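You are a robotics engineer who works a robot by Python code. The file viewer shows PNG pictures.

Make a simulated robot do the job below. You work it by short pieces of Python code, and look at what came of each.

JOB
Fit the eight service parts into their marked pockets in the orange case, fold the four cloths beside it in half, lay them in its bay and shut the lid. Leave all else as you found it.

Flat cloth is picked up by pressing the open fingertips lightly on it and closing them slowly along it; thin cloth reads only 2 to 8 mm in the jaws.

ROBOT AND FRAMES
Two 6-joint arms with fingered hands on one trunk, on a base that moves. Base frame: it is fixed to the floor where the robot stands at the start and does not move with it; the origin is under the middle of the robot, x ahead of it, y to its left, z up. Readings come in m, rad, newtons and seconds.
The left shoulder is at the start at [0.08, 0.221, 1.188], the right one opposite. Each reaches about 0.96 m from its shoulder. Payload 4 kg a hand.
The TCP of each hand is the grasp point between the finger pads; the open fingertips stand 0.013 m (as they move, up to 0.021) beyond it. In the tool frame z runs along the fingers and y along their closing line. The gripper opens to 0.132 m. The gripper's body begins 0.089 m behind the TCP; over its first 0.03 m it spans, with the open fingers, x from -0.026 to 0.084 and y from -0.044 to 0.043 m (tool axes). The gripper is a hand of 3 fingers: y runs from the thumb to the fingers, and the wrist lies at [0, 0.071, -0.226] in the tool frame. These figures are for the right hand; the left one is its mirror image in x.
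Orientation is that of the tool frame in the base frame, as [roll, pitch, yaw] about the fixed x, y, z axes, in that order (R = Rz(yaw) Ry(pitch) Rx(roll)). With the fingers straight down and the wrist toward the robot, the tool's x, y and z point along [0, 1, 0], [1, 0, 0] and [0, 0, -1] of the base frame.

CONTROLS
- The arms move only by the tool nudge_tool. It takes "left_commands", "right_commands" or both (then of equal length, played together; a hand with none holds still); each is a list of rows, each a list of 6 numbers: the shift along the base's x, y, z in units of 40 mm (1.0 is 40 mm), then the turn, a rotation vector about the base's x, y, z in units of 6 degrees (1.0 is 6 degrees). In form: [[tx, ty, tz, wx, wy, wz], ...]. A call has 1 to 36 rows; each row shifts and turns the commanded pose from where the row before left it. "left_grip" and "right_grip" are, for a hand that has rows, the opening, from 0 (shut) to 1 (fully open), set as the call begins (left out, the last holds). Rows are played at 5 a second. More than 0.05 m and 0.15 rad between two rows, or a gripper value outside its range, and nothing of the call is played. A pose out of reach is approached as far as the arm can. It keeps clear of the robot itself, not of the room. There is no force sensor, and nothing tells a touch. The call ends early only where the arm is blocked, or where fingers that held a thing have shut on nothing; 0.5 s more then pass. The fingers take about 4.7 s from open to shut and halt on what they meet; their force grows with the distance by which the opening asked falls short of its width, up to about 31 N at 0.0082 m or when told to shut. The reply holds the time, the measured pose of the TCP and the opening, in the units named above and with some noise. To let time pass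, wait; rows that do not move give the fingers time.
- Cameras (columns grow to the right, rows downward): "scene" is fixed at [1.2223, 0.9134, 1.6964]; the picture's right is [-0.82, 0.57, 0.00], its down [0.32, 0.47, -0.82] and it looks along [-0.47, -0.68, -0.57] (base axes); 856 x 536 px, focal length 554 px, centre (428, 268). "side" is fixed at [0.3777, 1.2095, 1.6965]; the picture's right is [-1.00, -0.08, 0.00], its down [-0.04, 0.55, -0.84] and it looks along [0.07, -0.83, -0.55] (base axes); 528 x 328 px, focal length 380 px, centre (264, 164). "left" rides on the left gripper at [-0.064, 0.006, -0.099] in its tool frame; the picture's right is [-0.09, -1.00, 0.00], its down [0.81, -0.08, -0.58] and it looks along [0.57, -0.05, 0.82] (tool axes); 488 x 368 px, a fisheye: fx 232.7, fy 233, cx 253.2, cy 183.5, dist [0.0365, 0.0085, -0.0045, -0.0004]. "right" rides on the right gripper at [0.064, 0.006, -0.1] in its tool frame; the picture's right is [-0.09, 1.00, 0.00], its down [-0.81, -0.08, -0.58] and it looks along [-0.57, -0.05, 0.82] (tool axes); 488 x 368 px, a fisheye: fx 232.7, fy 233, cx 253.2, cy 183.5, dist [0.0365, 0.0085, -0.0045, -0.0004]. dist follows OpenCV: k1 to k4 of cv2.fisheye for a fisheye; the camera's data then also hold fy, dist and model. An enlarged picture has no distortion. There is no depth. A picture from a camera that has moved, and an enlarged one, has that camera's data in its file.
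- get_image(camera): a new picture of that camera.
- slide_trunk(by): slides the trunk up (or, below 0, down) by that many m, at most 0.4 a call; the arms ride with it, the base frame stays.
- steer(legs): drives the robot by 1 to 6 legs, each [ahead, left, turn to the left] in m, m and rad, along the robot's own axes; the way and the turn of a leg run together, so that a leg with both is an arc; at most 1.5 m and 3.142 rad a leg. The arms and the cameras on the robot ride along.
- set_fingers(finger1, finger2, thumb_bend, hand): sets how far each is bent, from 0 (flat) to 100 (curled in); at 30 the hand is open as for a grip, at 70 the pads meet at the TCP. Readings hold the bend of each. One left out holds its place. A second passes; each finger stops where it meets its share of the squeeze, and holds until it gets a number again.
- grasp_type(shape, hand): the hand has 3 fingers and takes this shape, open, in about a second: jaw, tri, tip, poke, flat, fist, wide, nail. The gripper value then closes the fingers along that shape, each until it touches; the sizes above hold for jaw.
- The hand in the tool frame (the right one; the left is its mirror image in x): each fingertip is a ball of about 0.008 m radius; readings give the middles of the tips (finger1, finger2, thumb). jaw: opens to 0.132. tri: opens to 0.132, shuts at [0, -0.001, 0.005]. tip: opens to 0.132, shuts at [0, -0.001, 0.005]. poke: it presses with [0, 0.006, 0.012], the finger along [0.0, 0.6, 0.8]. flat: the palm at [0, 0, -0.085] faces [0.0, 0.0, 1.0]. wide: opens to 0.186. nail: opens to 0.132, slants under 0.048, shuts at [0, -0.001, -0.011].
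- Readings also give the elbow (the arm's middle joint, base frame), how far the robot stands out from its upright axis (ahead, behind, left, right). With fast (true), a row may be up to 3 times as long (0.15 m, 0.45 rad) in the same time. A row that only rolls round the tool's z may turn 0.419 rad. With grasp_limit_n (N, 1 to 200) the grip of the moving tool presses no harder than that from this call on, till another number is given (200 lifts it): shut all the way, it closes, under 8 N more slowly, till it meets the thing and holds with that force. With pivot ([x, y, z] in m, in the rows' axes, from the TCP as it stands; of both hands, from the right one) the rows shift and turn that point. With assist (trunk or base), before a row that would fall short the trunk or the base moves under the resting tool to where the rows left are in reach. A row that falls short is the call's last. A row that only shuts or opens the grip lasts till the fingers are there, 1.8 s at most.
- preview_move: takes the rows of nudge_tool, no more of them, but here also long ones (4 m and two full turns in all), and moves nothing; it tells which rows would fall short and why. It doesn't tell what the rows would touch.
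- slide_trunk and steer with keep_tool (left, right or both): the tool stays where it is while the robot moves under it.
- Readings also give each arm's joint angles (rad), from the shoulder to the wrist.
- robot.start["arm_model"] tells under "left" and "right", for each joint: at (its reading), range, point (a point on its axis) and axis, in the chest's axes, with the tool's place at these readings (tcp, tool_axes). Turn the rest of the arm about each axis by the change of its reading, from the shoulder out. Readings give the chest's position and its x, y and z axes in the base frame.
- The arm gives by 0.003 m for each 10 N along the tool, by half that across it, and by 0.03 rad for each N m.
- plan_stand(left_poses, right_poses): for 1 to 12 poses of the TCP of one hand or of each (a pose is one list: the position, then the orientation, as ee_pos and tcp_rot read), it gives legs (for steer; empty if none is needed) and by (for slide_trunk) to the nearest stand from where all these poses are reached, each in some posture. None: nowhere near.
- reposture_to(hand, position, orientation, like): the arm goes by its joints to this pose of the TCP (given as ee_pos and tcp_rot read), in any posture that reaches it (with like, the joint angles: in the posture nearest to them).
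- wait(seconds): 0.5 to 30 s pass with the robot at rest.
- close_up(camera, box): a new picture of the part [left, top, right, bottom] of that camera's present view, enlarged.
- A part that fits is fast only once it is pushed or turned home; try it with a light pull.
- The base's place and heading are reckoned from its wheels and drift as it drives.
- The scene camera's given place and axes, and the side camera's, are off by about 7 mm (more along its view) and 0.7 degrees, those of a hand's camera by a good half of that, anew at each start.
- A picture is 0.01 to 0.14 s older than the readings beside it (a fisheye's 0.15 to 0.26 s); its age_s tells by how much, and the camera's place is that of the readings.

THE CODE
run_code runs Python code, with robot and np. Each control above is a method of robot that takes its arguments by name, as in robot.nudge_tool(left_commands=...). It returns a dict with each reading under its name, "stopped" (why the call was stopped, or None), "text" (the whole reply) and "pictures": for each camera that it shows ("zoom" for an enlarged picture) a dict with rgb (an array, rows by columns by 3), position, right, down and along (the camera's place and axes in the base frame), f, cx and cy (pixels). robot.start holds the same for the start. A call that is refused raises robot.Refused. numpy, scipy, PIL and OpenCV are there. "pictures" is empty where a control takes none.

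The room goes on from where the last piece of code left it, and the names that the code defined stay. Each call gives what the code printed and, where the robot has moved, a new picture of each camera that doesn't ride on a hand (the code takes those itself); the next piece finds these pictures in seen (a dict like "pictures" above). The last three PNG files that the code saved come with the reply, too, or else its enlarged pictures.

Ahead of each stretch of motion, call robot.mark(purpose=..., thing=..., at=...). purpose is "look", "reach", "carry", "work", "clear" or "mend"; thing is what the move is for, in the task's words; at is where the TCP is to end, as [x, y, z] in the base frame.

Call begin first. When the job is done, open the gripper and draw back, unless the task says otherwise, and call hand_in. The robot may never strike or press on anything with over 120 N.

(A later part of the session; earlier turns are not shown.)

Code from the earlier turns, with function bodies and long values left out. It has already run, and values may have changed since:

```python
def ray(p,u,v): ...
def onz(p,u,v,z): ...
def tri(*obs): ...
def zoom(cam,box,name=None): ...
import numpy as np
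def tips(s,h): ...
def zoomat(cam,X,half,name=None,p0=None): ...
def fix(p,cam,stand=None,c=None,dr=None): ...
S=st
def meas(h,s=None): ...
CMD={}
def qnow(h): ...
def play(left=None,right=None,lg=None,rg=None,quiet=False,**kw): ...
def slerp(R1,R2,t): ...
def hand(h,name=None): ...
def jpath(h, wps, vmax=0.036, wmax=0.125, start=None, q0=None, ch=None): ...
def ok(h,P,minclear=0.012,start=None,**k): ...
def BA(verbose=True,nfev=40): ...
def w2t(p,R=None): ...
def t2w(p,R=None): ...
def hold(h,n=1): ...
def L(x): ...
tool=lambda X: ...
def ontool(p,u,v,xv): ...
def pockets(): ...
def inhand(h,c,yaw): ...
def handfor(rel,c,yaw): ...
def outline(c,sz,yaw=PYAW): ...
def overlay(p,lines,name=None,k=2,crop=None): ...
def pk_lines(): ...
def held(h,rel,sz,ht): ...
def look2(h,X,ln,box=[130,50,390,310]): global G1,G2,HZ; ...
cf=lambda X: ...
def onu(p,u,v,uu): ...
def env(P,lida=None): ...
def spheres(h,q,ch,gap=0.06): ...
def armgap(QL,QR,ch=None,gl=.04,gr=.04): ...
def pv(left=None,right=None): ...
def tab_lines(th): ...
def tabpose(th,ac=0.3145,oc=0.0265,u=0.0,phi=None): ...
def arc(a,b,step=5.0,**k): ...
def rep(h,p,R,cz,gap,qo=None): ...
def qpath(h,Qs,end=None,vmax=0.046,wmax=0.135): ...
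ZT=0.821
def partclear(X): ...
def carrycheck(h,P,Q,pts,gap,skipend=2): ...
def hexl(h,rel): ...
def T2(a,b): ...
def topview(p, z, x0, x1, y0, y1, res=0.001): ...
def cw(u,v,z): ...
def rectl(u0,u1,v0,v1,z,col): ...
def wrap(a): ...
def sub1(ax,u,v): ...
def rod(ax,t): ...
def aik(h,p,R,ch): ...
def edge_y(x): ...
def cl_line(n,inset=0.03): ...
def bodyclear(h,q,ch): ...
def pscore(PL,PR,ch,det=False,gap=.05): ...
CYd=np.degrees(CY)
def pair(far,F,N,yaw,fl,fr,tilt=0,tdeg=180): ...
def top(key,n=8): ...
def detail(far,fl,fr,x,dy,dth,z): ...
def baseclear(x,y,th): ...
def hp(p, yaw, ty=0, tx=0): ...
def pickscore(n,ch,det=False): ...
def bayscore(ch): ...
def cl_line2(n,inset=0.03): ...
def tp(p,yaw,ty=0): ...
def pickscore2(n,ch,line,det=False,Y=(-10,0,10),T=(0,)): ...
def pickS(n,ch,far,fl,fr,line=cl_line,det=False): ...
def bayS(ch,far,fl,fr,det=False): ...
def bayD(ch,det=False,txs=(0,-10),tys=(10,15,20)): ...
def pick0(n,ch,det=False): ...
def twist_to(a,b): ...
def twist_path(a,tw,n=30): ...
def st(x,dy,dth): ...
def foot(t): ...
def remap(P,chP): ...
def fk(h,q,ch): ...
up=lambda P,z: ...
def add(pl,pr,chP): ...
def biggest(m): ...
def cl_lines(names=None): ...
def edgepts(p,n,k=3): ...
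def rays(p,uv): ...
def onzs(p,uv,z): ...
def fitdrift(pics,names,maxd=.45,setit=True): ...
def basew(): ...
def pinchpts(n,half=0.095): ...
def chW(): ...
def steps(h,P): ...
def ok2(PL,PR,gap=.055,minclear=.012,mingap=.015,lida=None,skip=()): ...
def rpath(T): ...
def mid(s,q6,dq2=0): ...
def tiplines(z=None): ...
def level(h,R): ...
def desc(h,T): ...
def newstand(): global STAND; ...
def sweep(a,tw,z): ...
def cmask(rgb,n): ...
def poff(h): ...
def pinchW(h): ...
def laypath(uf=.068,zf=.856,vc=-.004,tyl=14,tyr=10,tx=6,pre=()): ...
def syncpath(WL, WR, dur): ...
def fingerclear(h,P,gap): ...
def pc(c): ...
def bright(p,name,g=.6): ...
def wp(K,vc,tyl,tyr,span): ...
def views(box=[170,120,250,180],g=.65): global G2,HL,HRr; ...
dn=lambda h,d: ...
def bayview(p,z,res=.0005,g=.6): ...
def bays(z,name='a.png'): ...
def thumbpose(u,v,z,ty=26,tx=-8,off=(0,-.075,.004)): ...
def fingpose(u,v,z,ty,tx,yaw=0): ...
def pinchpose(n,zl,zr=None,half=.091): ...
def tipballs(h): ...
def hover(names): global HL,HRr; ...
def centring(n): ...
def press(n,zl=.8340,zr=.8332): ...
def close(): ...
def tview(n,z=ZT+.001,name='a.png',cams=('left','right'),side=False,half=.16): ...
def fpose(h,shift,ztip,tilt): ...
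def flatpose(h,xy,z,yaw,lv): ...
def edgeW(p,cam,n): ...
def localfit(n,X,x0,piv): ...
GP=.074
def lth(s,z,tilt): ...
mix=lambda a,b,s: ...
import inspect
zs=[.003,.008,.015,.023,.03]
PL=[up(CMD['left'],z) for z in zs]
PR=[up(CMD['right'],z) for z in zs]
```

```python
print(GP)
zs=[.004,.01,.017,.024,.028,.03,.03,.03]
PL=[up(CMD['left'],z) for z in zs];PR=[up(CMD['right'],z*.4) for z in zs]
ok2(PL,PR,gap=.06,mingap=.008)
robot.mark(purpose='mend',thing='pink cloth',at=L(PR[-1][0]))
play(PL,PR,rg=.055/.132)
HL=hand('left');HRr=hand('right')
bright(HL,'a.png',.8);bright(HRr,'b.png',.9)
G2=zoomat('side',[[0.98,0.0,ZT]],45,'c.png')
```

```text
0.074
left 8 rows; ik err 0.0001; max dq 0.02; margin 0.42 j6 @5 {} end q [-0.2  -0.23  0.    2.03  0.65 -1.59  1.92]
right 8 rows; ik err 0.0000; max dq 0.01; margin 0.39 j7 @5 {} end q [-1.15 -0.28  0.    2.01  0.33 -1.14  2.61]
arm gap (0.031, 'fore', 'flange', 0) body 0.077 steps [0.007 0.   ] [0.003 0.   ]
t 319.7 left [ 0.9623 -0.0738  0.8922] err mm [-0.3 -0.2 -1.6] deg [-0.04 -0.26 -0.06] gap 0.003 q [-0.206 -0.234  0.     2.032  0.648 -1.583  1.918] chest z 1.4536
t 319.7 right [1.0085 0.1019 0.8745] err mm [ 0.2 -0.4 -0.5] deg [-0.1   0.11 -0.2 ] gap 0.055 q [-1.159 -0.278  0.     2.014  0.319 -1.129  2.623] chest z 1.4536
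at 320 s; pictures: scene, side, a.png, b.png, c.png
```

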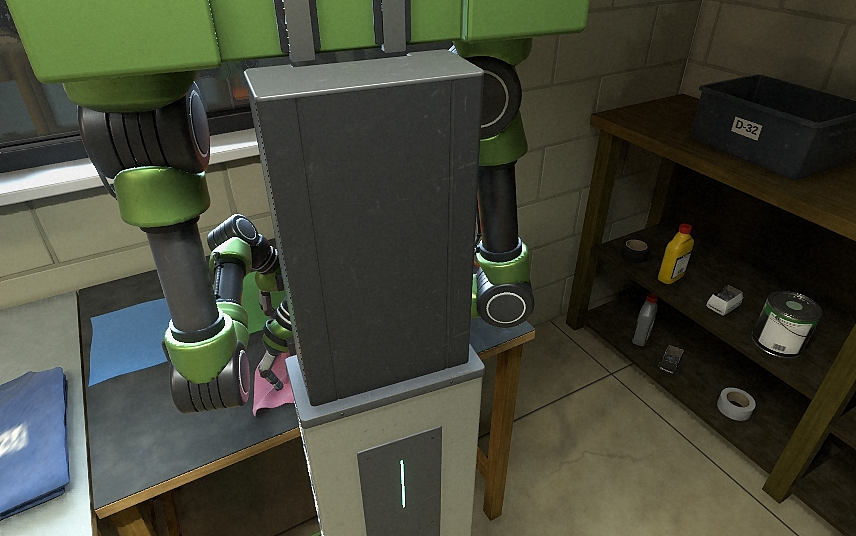

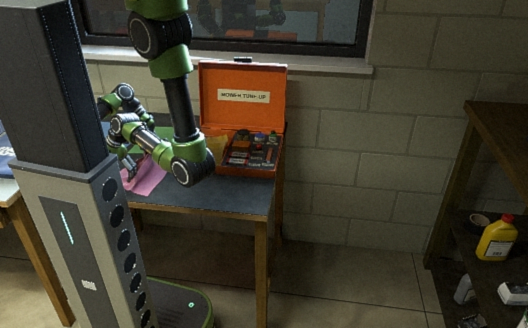

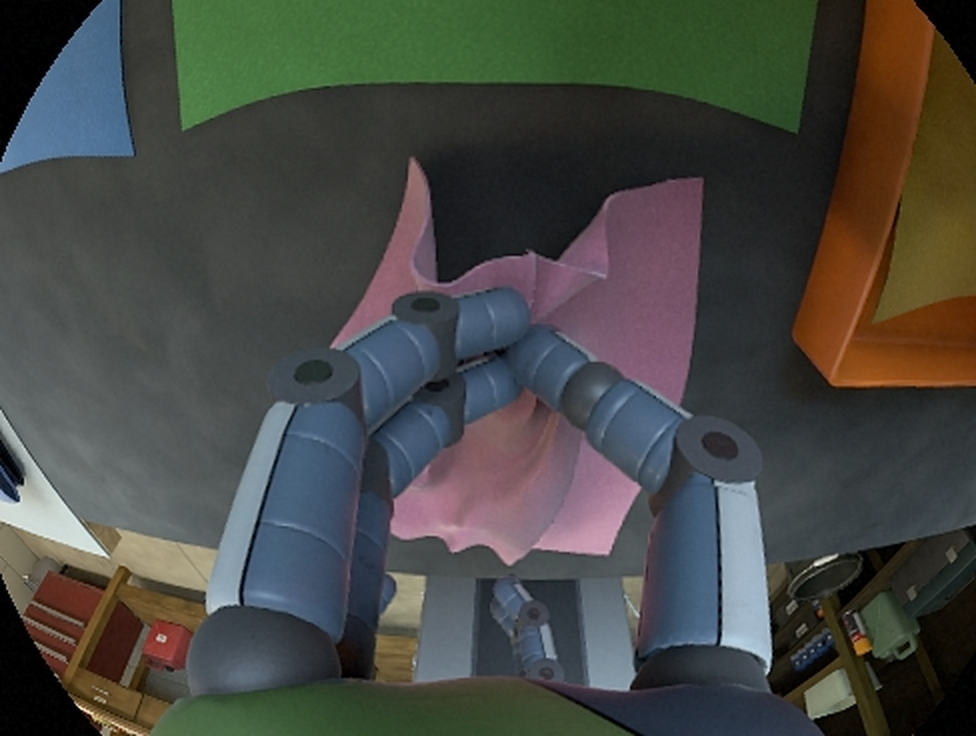

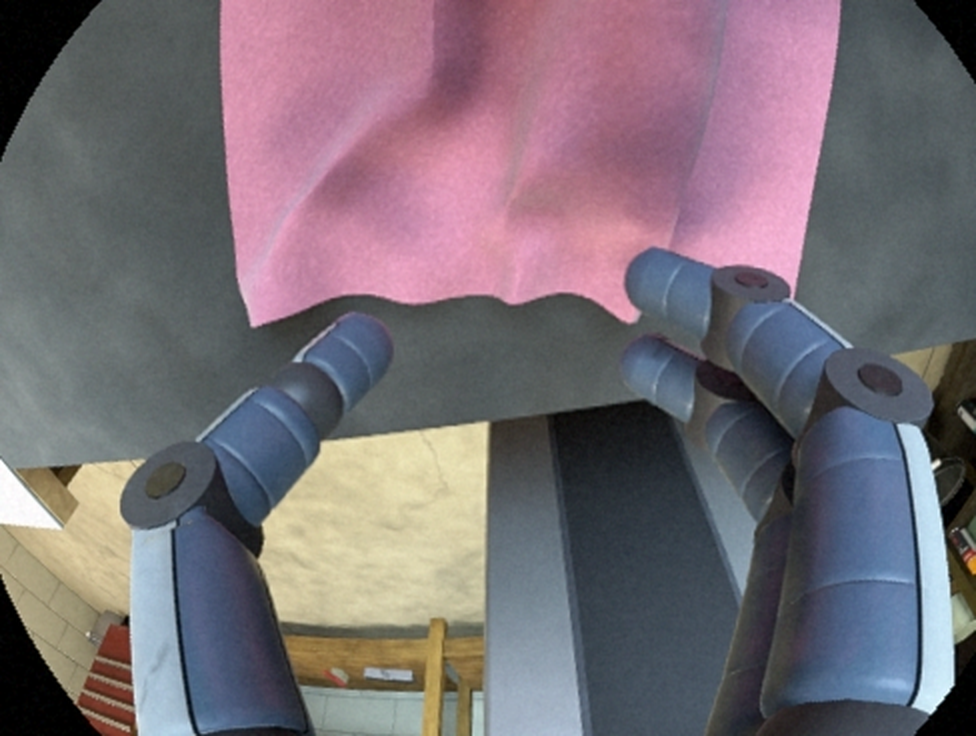

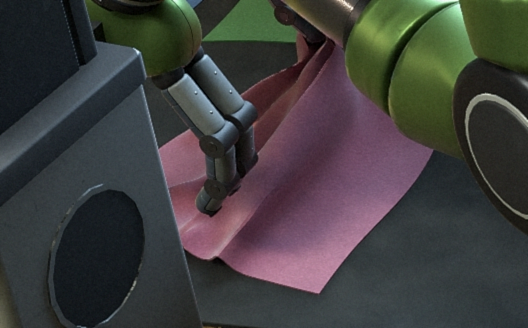

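```python
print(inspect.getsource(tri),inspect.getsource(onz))
qL=fix(HL,'left');qR=fix(HRr,'right');qS=fix(G2,'side')
def T2(*a):
    return tri([(q,(u/2,v/2)) if q is not qS else (q,(u,v)) for q,u,v in a])
try:
    print('ridge',T2((qR,635,323),(qL,512,565)),T2((qR,635,323),(qS,217,258)))
    print('bump',T2((qR,510,304),(qL,457,552)))
    print('corner -x',T2((qL,611,555),(qS,320,294)))
except Exception as e: print(e)
for u,v in [(252,327),(355,295),(420,303),(480,296),(510,304),(565,293),(635,323),(797,295)]:
    print(u,v,np.round(onz(qR,(u/2,v/2),ZT+.002),4))
print(onz(qL,(611/2,555/2),ZT+.002),onz(qS,(320,294),ZT+.002),onz(qS,(235,268),ZT+.002),onz(qS,(190,255),ZT+.002))
print(t2w(*meas('right'))[0],t2w(*meas('left'))[0])
zl=zoom('left',[170,245,330,310]);bright(zl,'a.png',.9)
zr=zoom('right',[100,90,420,200]);bright(zr,'b.png',1.2)
```

```text
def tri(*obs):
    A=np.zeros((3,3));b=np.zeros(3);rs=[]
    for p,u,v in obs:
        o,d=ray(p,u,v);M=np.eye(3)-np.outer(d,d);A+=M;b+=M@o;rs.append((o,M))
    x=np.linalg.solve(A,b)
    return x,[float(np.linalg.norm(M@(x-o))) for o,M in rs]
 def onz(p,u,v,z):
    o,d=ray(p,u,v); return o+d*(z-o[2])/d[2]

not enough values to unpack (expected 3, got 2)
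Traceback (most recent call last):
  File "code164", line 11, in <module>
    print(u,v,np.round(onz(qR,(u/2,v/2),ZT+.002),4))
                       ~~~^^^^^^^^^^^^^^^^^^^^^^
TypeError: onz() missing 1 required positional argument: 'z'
at 320 s; pictures: none, as the robot has not moved
```

```python
def T2(*a):
    x,e=tri(*[(q,u/2,v/2) if q['rgb'].shape[1]==488 else (q,u,v) for q,u,v in a]);return np.round(x,4),np.round(e,4)
print('ridge',T2((qR,635,323),(qL,512,565)),T2((qR,635,323),(qS,217,258)))
print('bump',T2((qR,510,304),(qL,457,552)))
print('corner -x',T2((qL,611,555),(qS,320,294)))
for u,v in [(252,327),(355,295),(420,303),(480,296),(510,304),(565,293),(635,323),(797,295)]:
    print(u,v,np.round(onz(qR,u/2,v/2,ZT+.002),4))
print(onz(qL,611/2,555/2,ZT+.002),onz(qS,320,294,ZT+.002),onz(qS,235,268,ZT+.002),onz(qS,190,255,ZT+.002))
print(t2w(*meas('right'))[0],t2w(*meas('left'))[0])
zl=zoom('left',[170,245,330,310]);bright(zl,'a.png',.9)
zr=zoom('right',[100,90,420,200]);bright(zr,'b.png',1.2)
```

```text
ridge (array([0.9621, 0.1226, 0.8359]), array([0.0015, 0.0015])) (array([0.9609, 0.1239, 0.8352]), array([0.0003, 0.0003]))
bump (array([0.9982, 0.1078, 0.8339]), array([0.0002, 0.0002]))
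corner -x (array([0.8936, 0.1377, 0.821 ]), array([0.0014, 0.0014]))
252 327 [1.0948 0.0956 0.823 ]
355 295 [1.0497 0.0956 0.823 ]
420 303 [1.0289 0.1048 0.823 ]
480 296 [1.0085 0.1077 0.823 ]
510 304 [0.9995 0.1132 0.823 ]
565 293 [0.9806 0.1138 0.823 ]
635 323 [0.9582 0.1314 0.823 ]
797 295 [0.8924 0.1344 0.823 ]
[0.8954 0.1354 0.823 ] [0.8909 0.14   0.823 ] [0.954  0.1179 0.823 ] [0.988  0.1067 0.823 ]
[0.9987 0.0976 0.8745] [ 0.9547 -0.0787  0.8922]
at 320 s; pictures: a.png, b.png
```

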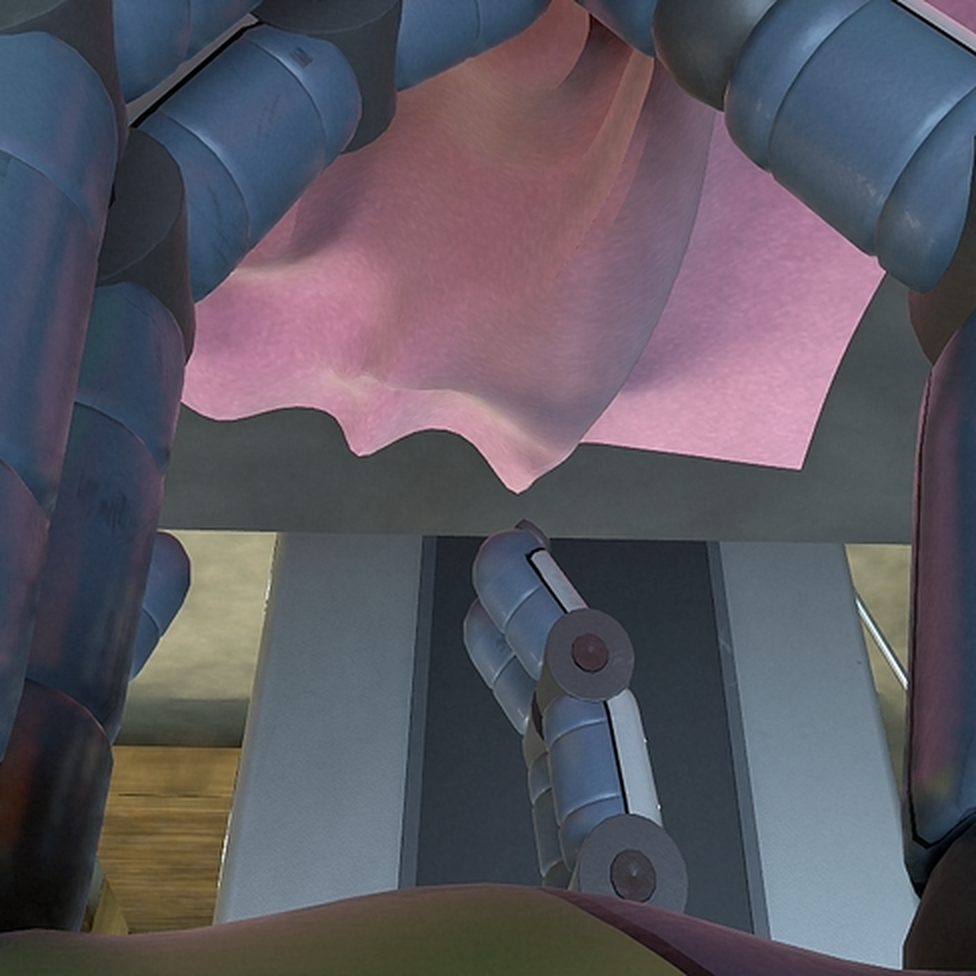

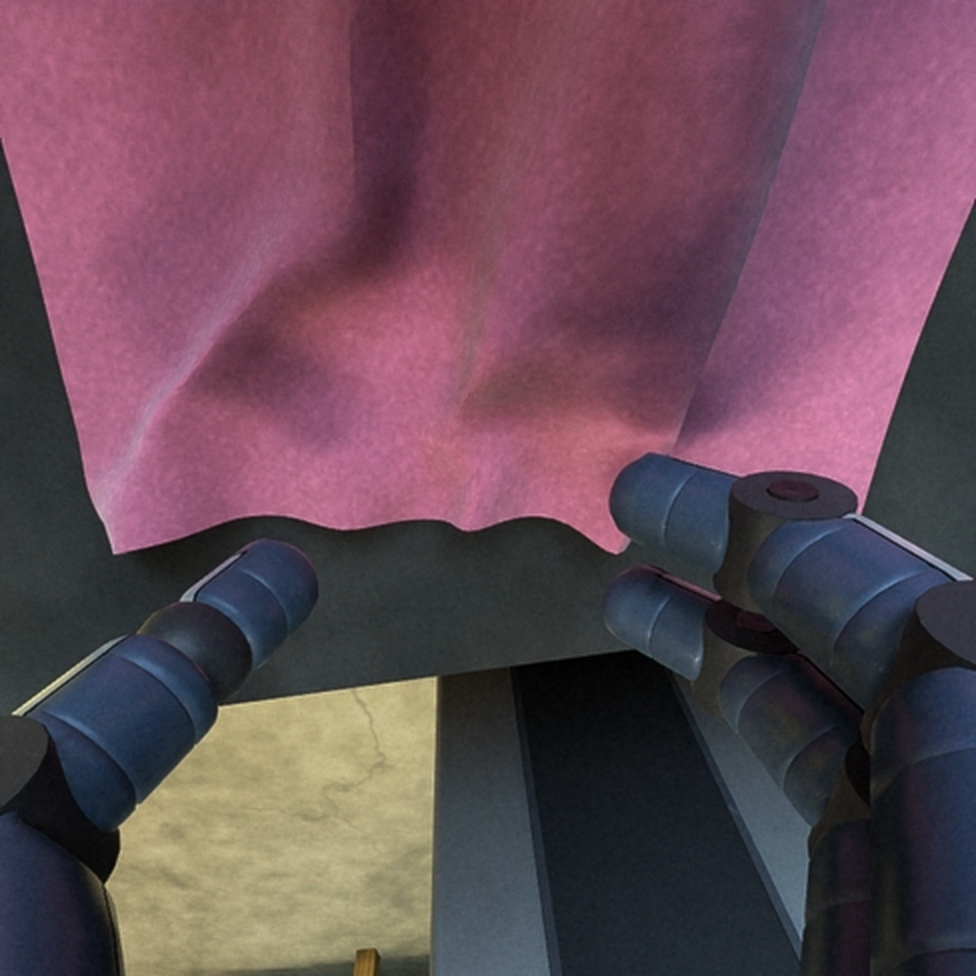

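```python
Rw=t2w(*CMD['right'])[1];print(np.degrees(np.arctan2(Rw[1,1],Rw[0,1])))
T=flatpose('right',[.9985-.0048,.108-.0215],.8330,-11,.016)
PR=desc('right',T);PL=hold('left',len(PR))
ok2(PL,PR,gap=.04,mingap=.005)
robot.mark(purpose='mend',thing='pink cloth',at=L(T[0]))
play(None,PR,rg=.040/.132)
print(np.round(t2w(*meas('right'))[0],4),np.round(tips(S,'right')[:,2],4),S['right_fingertips'],S['right_bend'])
HL=hand('left');HRr=hand('right')
bright(zoom('left',[170,235,330,320]),'a.png',.9);bright(HRr,'b.png',1.1)
G2=zoomat('side',[[0.98,0.06,ZT]],40,'c.png')
```

```text
171.0
left 6 rows; ik err 0.0000; max dq 0.01; margin 0.42 j6 @0 {} end q [-0.2  -0.23  0.    2.03  0.65 -1.59  1.92]
right 6 rows; ik err 0.0000; max dq 0.05; margin 0.41 j7 @0 {} end q [-1.11 -0.27  0.    1.88  0.35 -1.02  2.56]
arm gap (0.037, 'fore', 'flange', 0) body 0.078 steps [0. 0.] [0.017 0.024]
t 321.4 right [1.0035 0.0902 0.834 ] err mm [ 0.2 -0.7  1. ] deg [-0.23  0.02  0.14] gap 0.0407 q [-1.121 -0.271  0.     1.89   0.346 -1.023  2.569] chest z 1.4536
[0.9939 0.0858 0.834 ] [0.8296 0.8288 0.83  ] [[0.0122, 0.0277, 0.0049], [-0.012, 0.0282, 0.0056], [0.0006, -0.0291, 0.0035]] [58.0, 58.0, 57.0]
at 322 s; pictures: scene, side, a.png, b.png, c.png
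```

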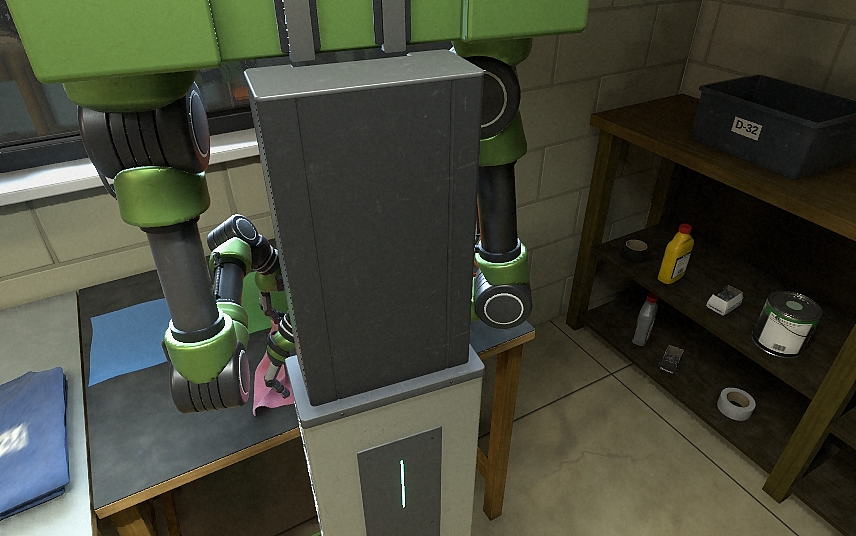

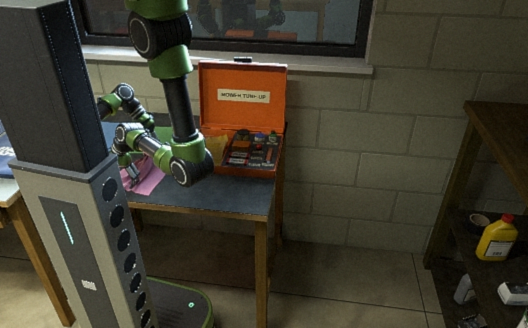

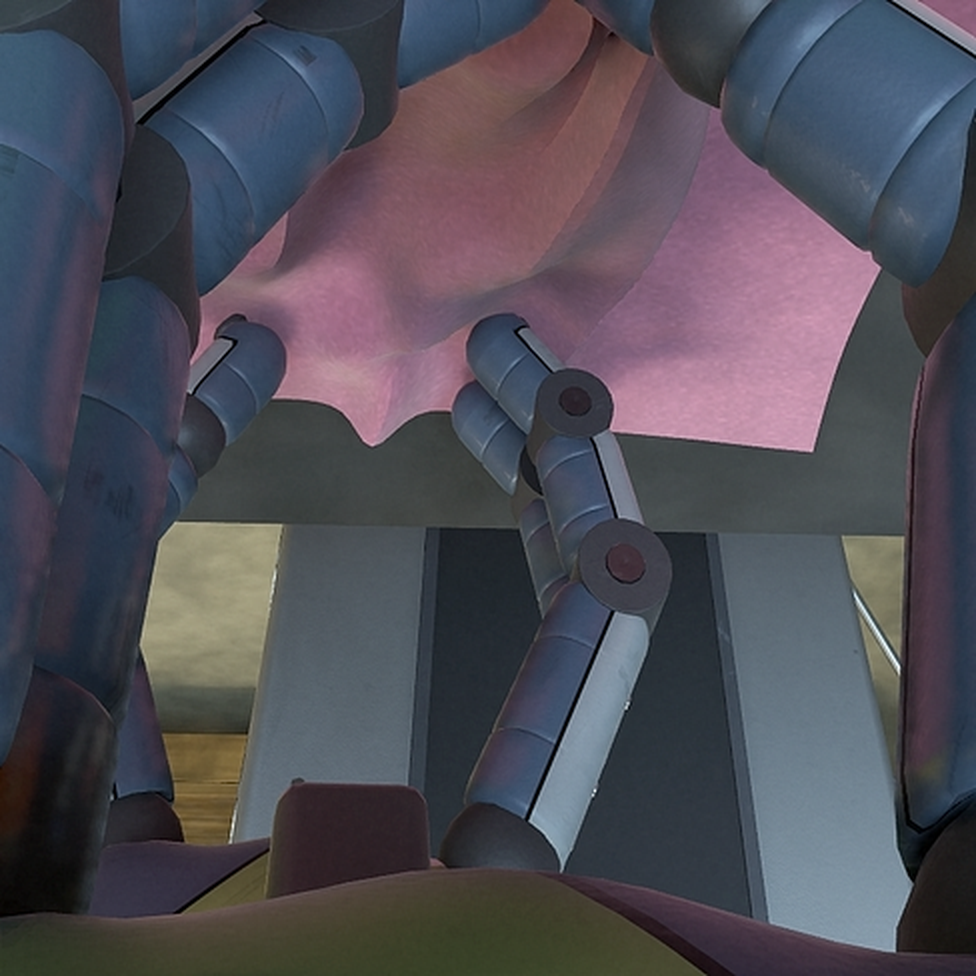

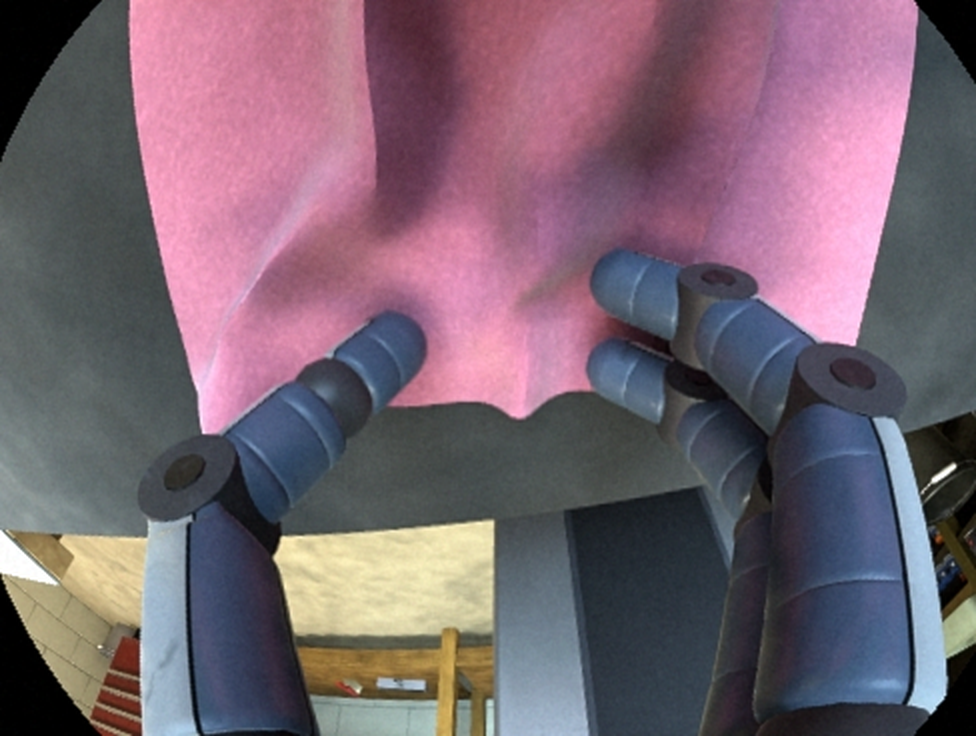

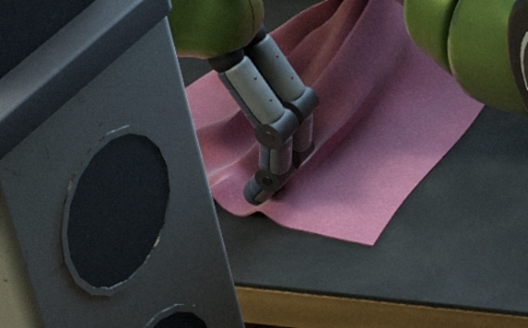

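```python
play(None,hold('right',1),rg=0,grasp_limit_n=15)
print(np.round(tips(S,'right')[:,2],4),S['right_fingertips'],S['right_bend'])
HL=hand('left');HRr=hand('right')
bright(zoom('left',[170,235,330,320]),'a.png',.9);bright(HRr,'b.png',1.1)
G2=zoomat('side',[[0.98,0.06,ZT]],40,'c.png')
```

```text
t 324.0 right [1.0031 0.0906 0.8335] err mm [-0.2 -0.3  0.5] deg [-0.09  0.11  0.14] gap 0.0074 q [-1.121 -0.272  0.     1.89   0.346 -1.021  2.569] chest z 1.4536
[0.8283 0.8301 0.8313] [[0.0127, 0.0098, 0.0054], [-0.0122, 0.018, 0.0037], [-0.0001, -0.0026, 0.0022]] [69.0, 65.0, 74.0]
at 324 s; pictures: scene, side, a.png, b.png, c.png
```

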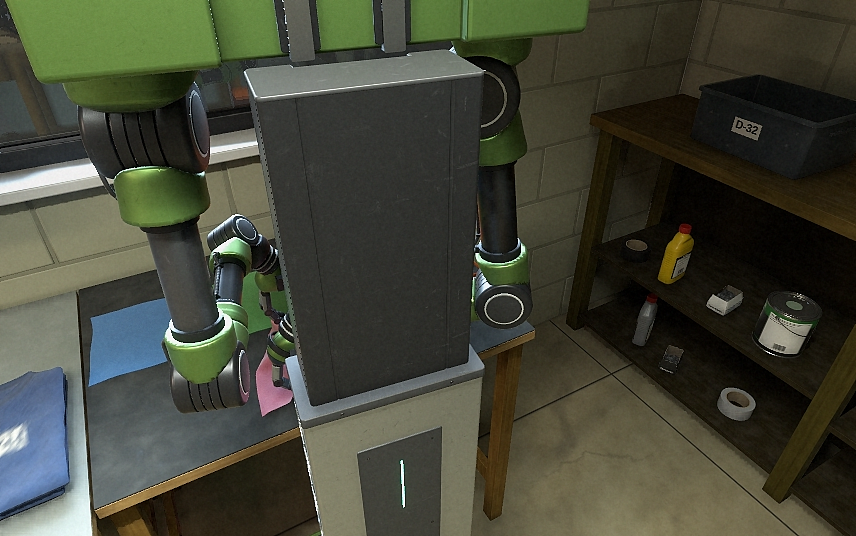

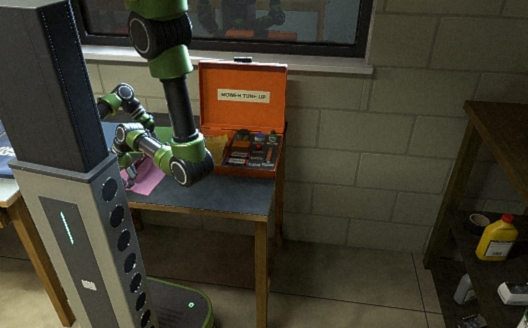

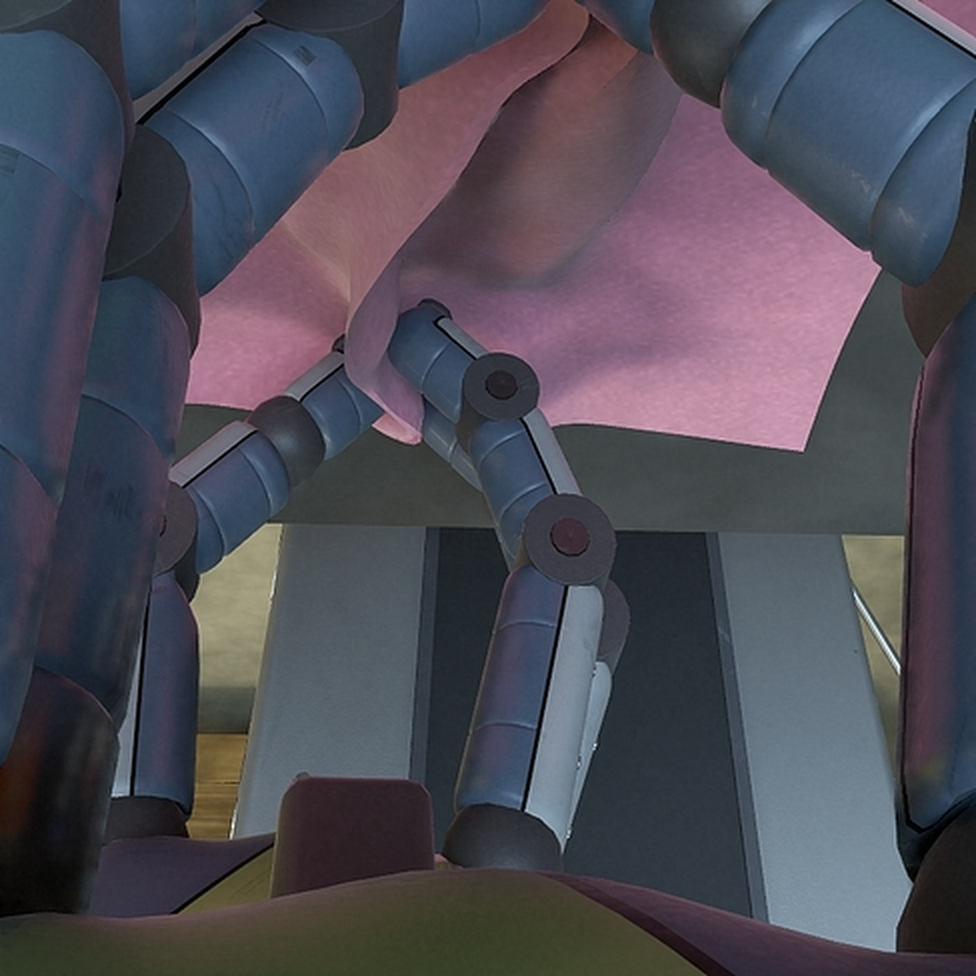

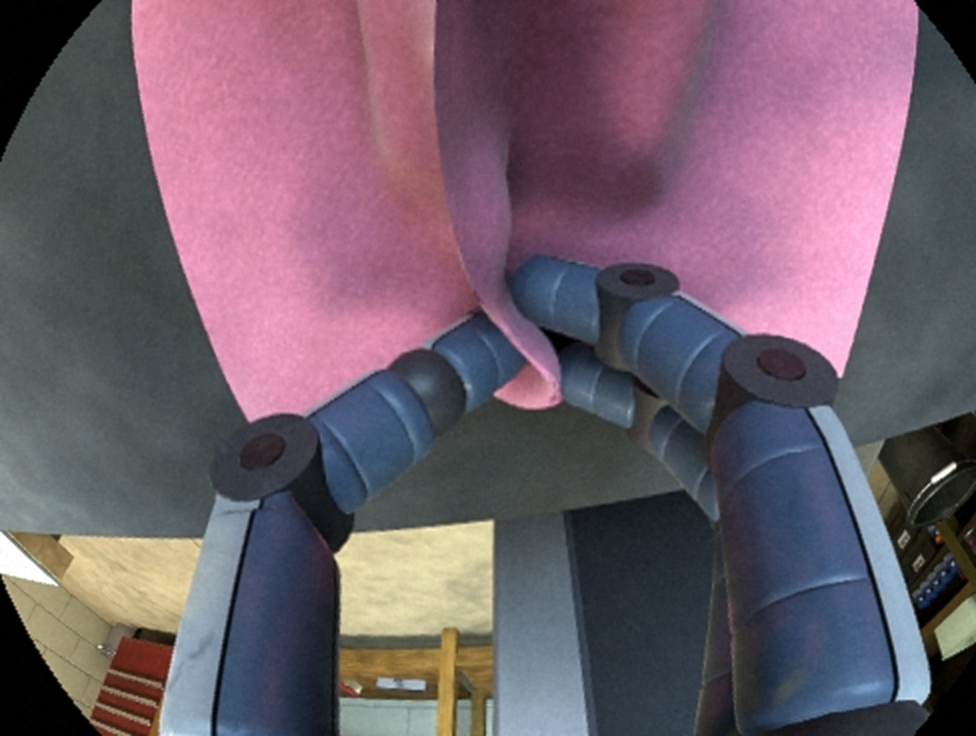

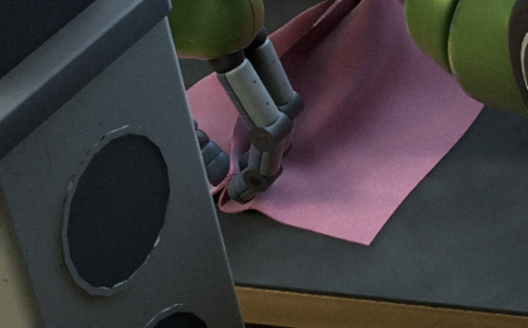

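```python
print(pinchW('left'),pinchW('right'),cf(pinchW('left')),cf(pinchW('right')))
span=.184
def pp(h,u,v,z,ty=0,tx=0):
    X,R=hp(cw(u,v,z),CYd+(180 if h=='right' else 0),ty,tx);return w2t(X-R@poff(h),R)
vc=.165
WL=[CMD['left'],up(CMD['left'],.012),pp('left',.335,vc-span/2,.985)]
WR=[CMD['right'],up(CMD['right'],.035),pp('right',.335,vc+span/2,.985)]
PL,PR=syncpath(WL,WR,[4,8])
print(np.round([np.linalg.norm(a[0]-b[0]) for a,b in zip(PL,PR)],3))
ok2(PL,PR,gap=.01,mingap=.01)
```

```text
[ 0.9495 -0.0775  0.8911] [0.9881 0.0875 0.8297] [0.3317 0.1174 0.8911] [0.358  0.2848 0.8297]
[0.179 0.177 0.175 0.174 0.173 0.173 0.175 0.177 0.179 0.182 0.183 0.184]
left 12 rows; ik err 0.0001; max dq 0.03; margin 0.21 j6 @11 {} end q [-0.14 -0.07  0.    2.16  0.69 -1.79  2.11]
right 12 rows; ik err 0.0001; max dq 0.07; margin 0.29 j4 @11 {} end q [-0.95 -0.19  0.    2.28  0.46 -1.54  2.5 ]
arm gap (0.026, 'fore', 'palm', 8) body 0.078 steps [0.016 0.011] [0.021 0.015]
at 324 s; pictures: scene, side
```

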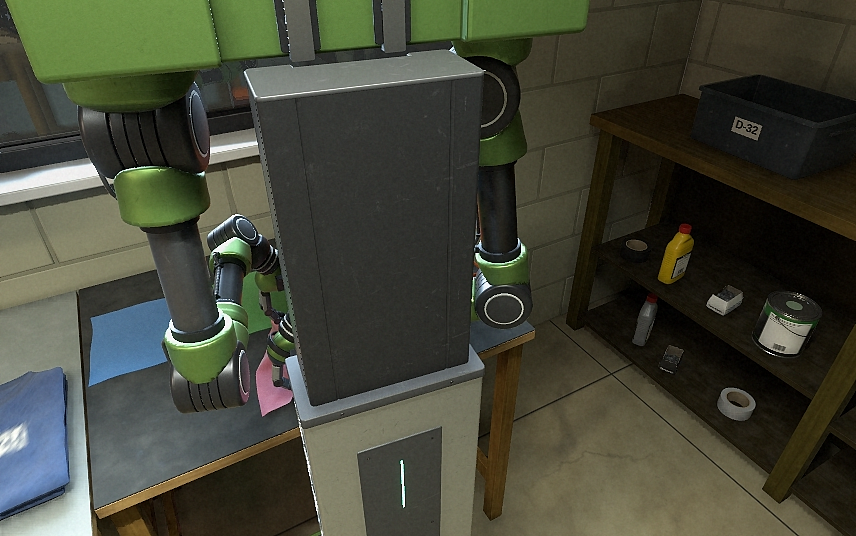

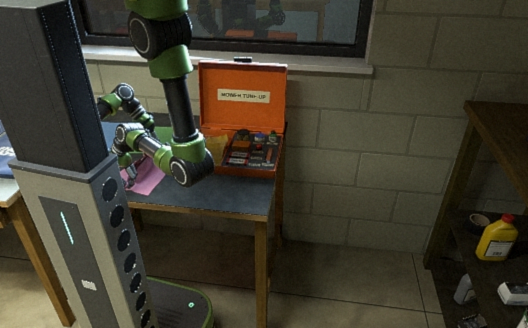

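```python
vc=.19
WL=[CMD['left'],up(CMD['left'],.012),pp('left',.33,vc-span/2,.98)]
WR=[CMD['right'],up(CMD['right'],.035),pp('right',.33,vc+span/2,.98)]
PL,PR=syncpath(WL,WR,[4,8])
ok2(PL,PR,gap=.01,mingap=.01)
robot.mark(purpose='carry',thing='pink cloth',at=L(PL[-1][0]))
play(PL,PR)
HL=hand('left');HRr=hand('right')
bright(HL,'a.png',.8);bright(HRr,'b.png',.9)
G2=zoomat('side',[[0.95,0.0,.9]],45,'c.png')
```

```text
left 12 rows; ik err 0.0001; max dq 0.03; margin 0.25 j6 @11 {} end q [-0.18 -0.14  0.    2.2   0.67 -1.76  2.13]
right 12 rows; ik err 0.0001; max dq 0.06; margin 0.25 j4 @11 {} end q [-1.01 -0.26  0.    2.32  0.43 -1.5   2.53]
arm gap (0.031, 'fore', 'palm', 7) body 0.078 steps [0.014 0.011] [0.02  0.015]
t 326.9 left [ 0.9589 -0.0922  0.9809] err mm [-0.4  0.1 -1.7] deg [ 0.1  -0.21  0.05] gap 0.003 q [-0.183 -0.141  0.     2.211  0.665 -1.759  2.135] chest z 1.4536
t 326.9 right [0.9752 0.0904 0.9836] err mm [-0.1 -0.8  0.2] deg [-0.29 -0.07  0.09] gap 0.0069 q [-1.019 -0.262  0.     2.323  0.424 -1.494  2.534] chest z 1.4536
at 328 s; pictures: scene, side, a.png, b.png, c.png
```

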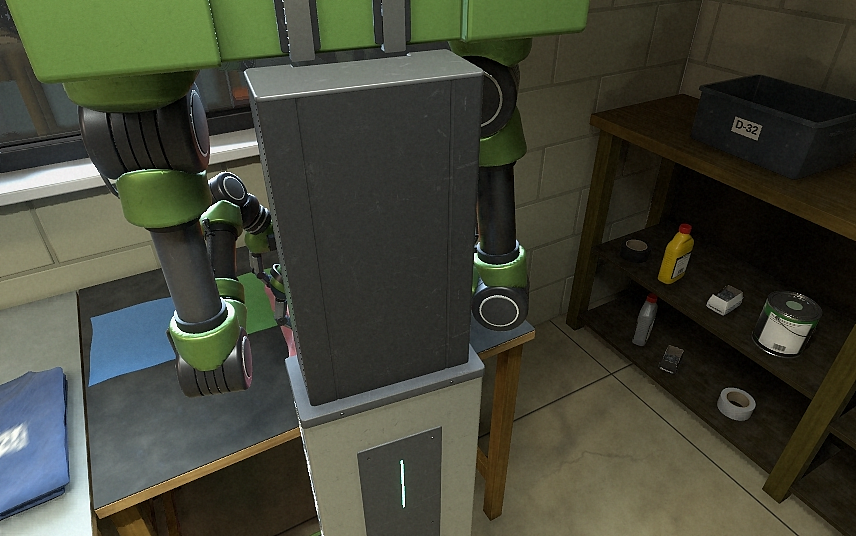

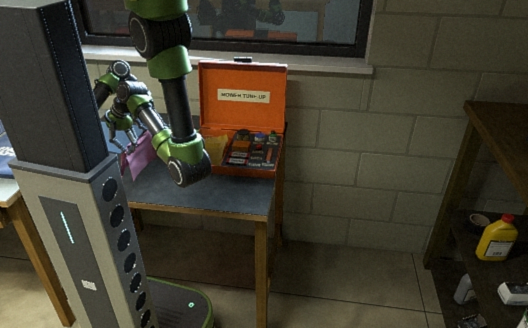

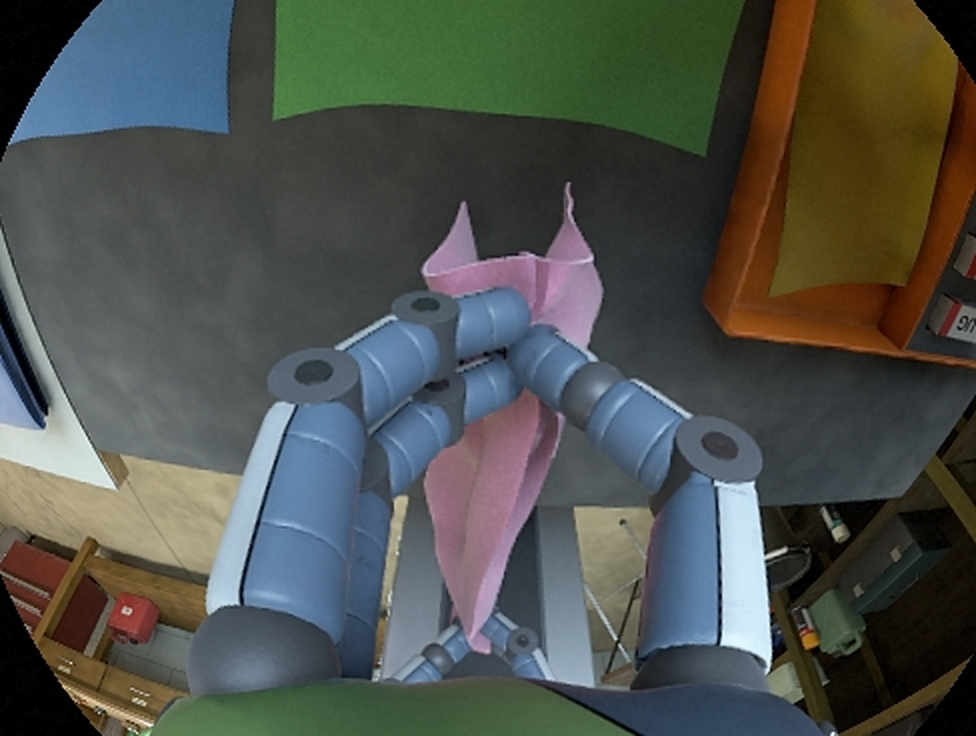

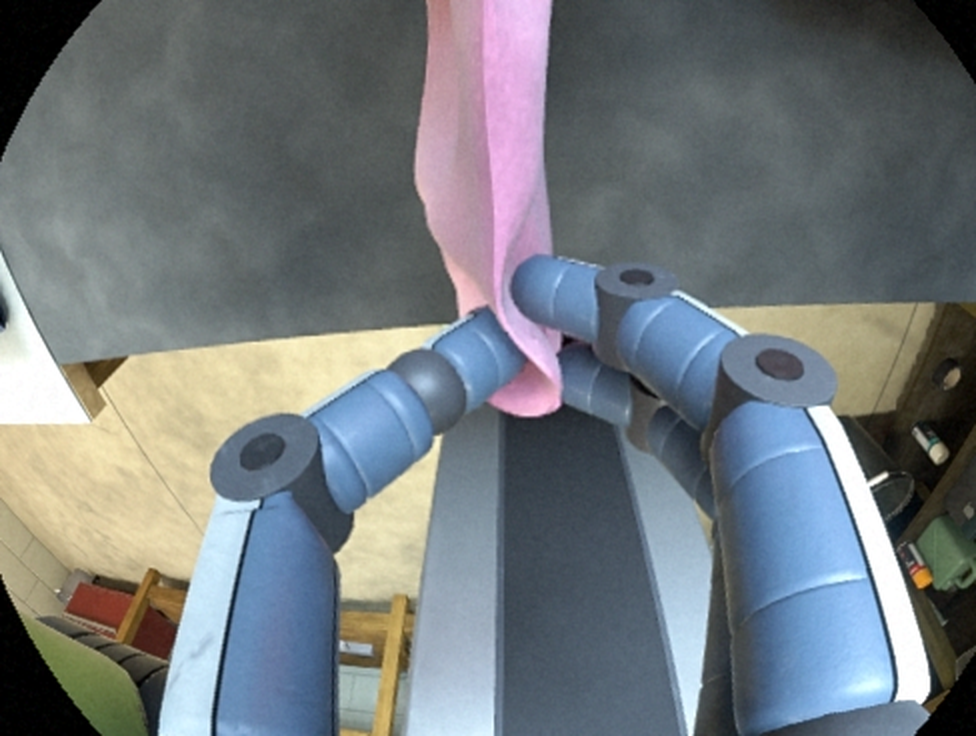

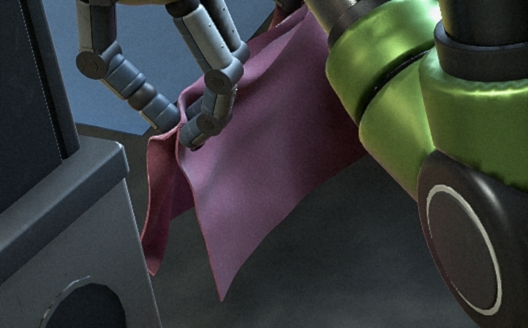

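```python
qS=fix(G2,'side');qL=fix(HL,'left');qR=fix(HRr,'right')
def onv(q,u,v,vv):
    o,d=ray(q,u,v);a=cf(o);b=cf(o+d)-a;return a+b*(vv-a[1])/b[1]
for nm,(u,v) in dict(nearM=(222,302),nearP=(152,276),top=(180,125),bulge=(149,140)).items():
    print(nm,[np.round(onv(qS,u,v,vv),3) for vv in(.29,.30,.31)])
def onzc(q,u,v,z): return np.round(cf(onz(q,u,v,z)),3)
for nm,(u,v) in dict(farP=(463,202),farM=(568,183),top=(530,254),eP=(423,270),eM=(595,260)).items():
    print(nm,[onzc(qL,u/2,v/2,z) for z in(.86,.88,.90,.95,.98)])
print(cf(pinchW('left')),cf(pinchW('right')))
bright(zoom('left',[190,70,320,180]),'a.png',.9)
bright(zoom('left',[180,180,310,340]),'b.png',.9)
```

```text
nearM [array([0.323, 0.29 , 0.854]), array([0.317, 0.3  , 0.862]), array([0.311, 0.31 , 0.87 ])]
nearP [array([0.367, 0.29 , 0.87 ]), array([0.361, 0.3  , 0.877]), array([0.354, 0.31 , 0.885])]
top [array([0.324, 0.29 , 0.987]), array([0.317, 0.3  , 0.993]), array([0.311, 0.31 , 1.   ])]
bulge [array([0.346, 0.29 , 0.974]), array([0.34 , 0.3  , 0.981]), array([0.334, 0.31 , 0.987])]
farP [array([0.356, 0.089, 0.86 ]), array([0.354, 0.084, 0.88 ]), array([0.353, 0.078, 0.9  ]), array([0.349, 0.065, 0.95 ]), array([0.347, 0.057, 0.98 ])]
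farM [array([0.305, 0.074, 0.86 ]), array([0.308, 0.07 , 0.88 ]), array([0.311, 0.066, 0.9  ]), array([0.319, 0.056, 0.95 ]), array([0.324, 0.05 , 0.98 ])]
top [array([0.32 , 0.114, 0.86 ]), array([0.321, 0.106, 0.88 ]), array([0.323, 0.099, 0.9  ]), array([0.328, 0.08 , 0.95 ]), array([0.33 , 0.068, 0.98 ])]
eP [array([0.375, 0.128, 0.86 ]), array([0.372, 0.119, 0.88 ]), array([0.369, 0.11 , 0.9  ]), array([0.361, 0.088, 0.95 ]), array([0.356, 0.075, 0.98 ])]
eM [array([0.285, 0.113, 0.86 ]), array([0.29 , 0.106, 0.88 ]), array([0.295, 0.098, 0.9  ]), array([0.307, 0.079, 0.95 ]), array([0.314, 0.068, 0.98 ])]
[0.33  0.098 0.98 ] [0.3301 0.2819 0.9798]
at 328 s; pictures: a.png, b.png
```

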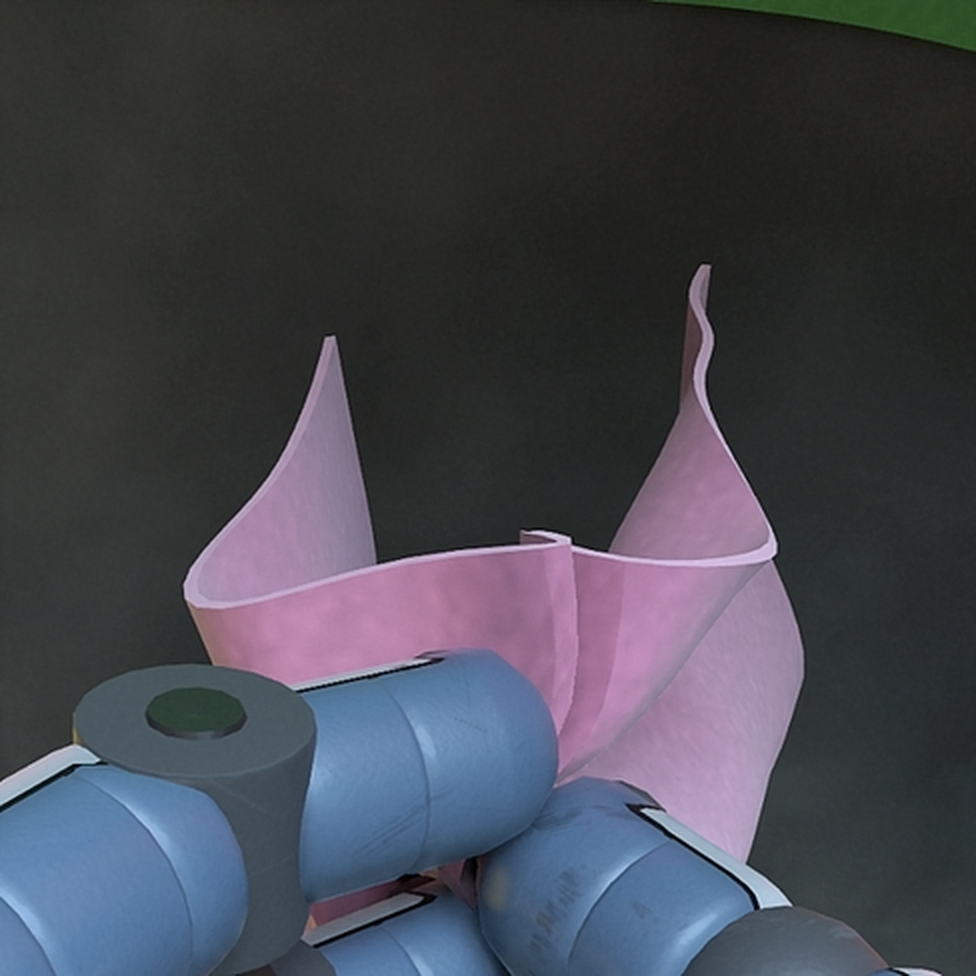

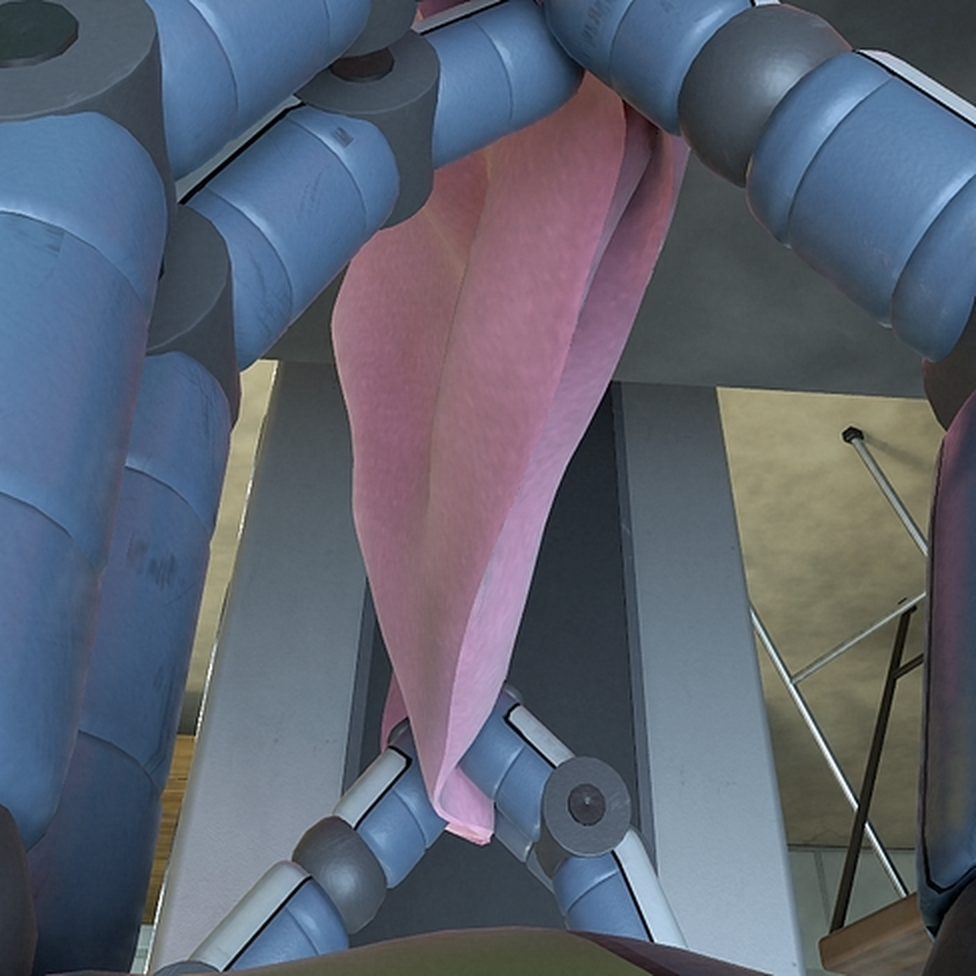

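```python
vc=.005
WL=[CMD['left'],pp('left',.29,.13-span/2,1.002,5),pp('left',.20,.025-span/2,1.005,11),pp('left',.172,vc-span/2,.992,12),pp('left',.175,vc-span/2,.97,12)]
WR=[CMD['right'],pp('right',.29,.13+span/2,1.002,3),pp('right',.20,.025+span/2,1.005,7),pp('right',.172,vc+span/2,.992,8),pp('right',.175,vc+span/2,.97,8)]
PL,PR=syncpath(WL,WR,[4,6,3,3])
print(np.round([np.linalg.norm(a[0]-b[0]) for a,b in zip(PL,PR)],3))
ok2(PL,PR,gap=.01,mingap=.01)
robot.mark(purpose='carry',thing='pink cloth',at=L(PL[-1][0]))
play(PL,PR)
views()
```

```text
[0.184 0.184 0.184 0.184 0.184 0.184 0.184 0.184 0.184 0.184 0.184 0.184 0.184 0.184 0.184 0.184]
left 16 rows; ik err 0.0001; max dq 0.07; margin 0.26 j6 @0 {'lid': (0.04, 'cam', 15)} end q [-0.39  0.34  0.    1.57  0.5  -1.39  2.07]
right 16 rows; ik err 0.0001; max dq 0.08; margin 0.20 j6 @11 {} end q [-0.28 -0.09  0.    2.13  0.68 -1.74  1.88]
arm gap (0.035, 'fore', 'palm', 0) body 0.094 steps [0.026 0.022] [0.026 0.013]
t 331.5 left [ 0.7878 -0.2623  0.9712] err mm [-1.1  0.4 -1.3] deg [-0.31  0.12 -0.14] gap 0.003 q [-0.393  0.328  0.     1.593  0.499 -1.384  2.072] chest z 1.4536
t 331.5 right [ 0.8038 -0.0801  0.9728] err mm [-1.  -1.  -0.7] deg [0.21 0.07 0.19] gap 0.0067 q [-0.283 -0.098  0.     2.138  0.682 -1.745  1.881] chest z 1.4536
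at 332 s; pictures: scene, side, a.png, b.png, c.png
```

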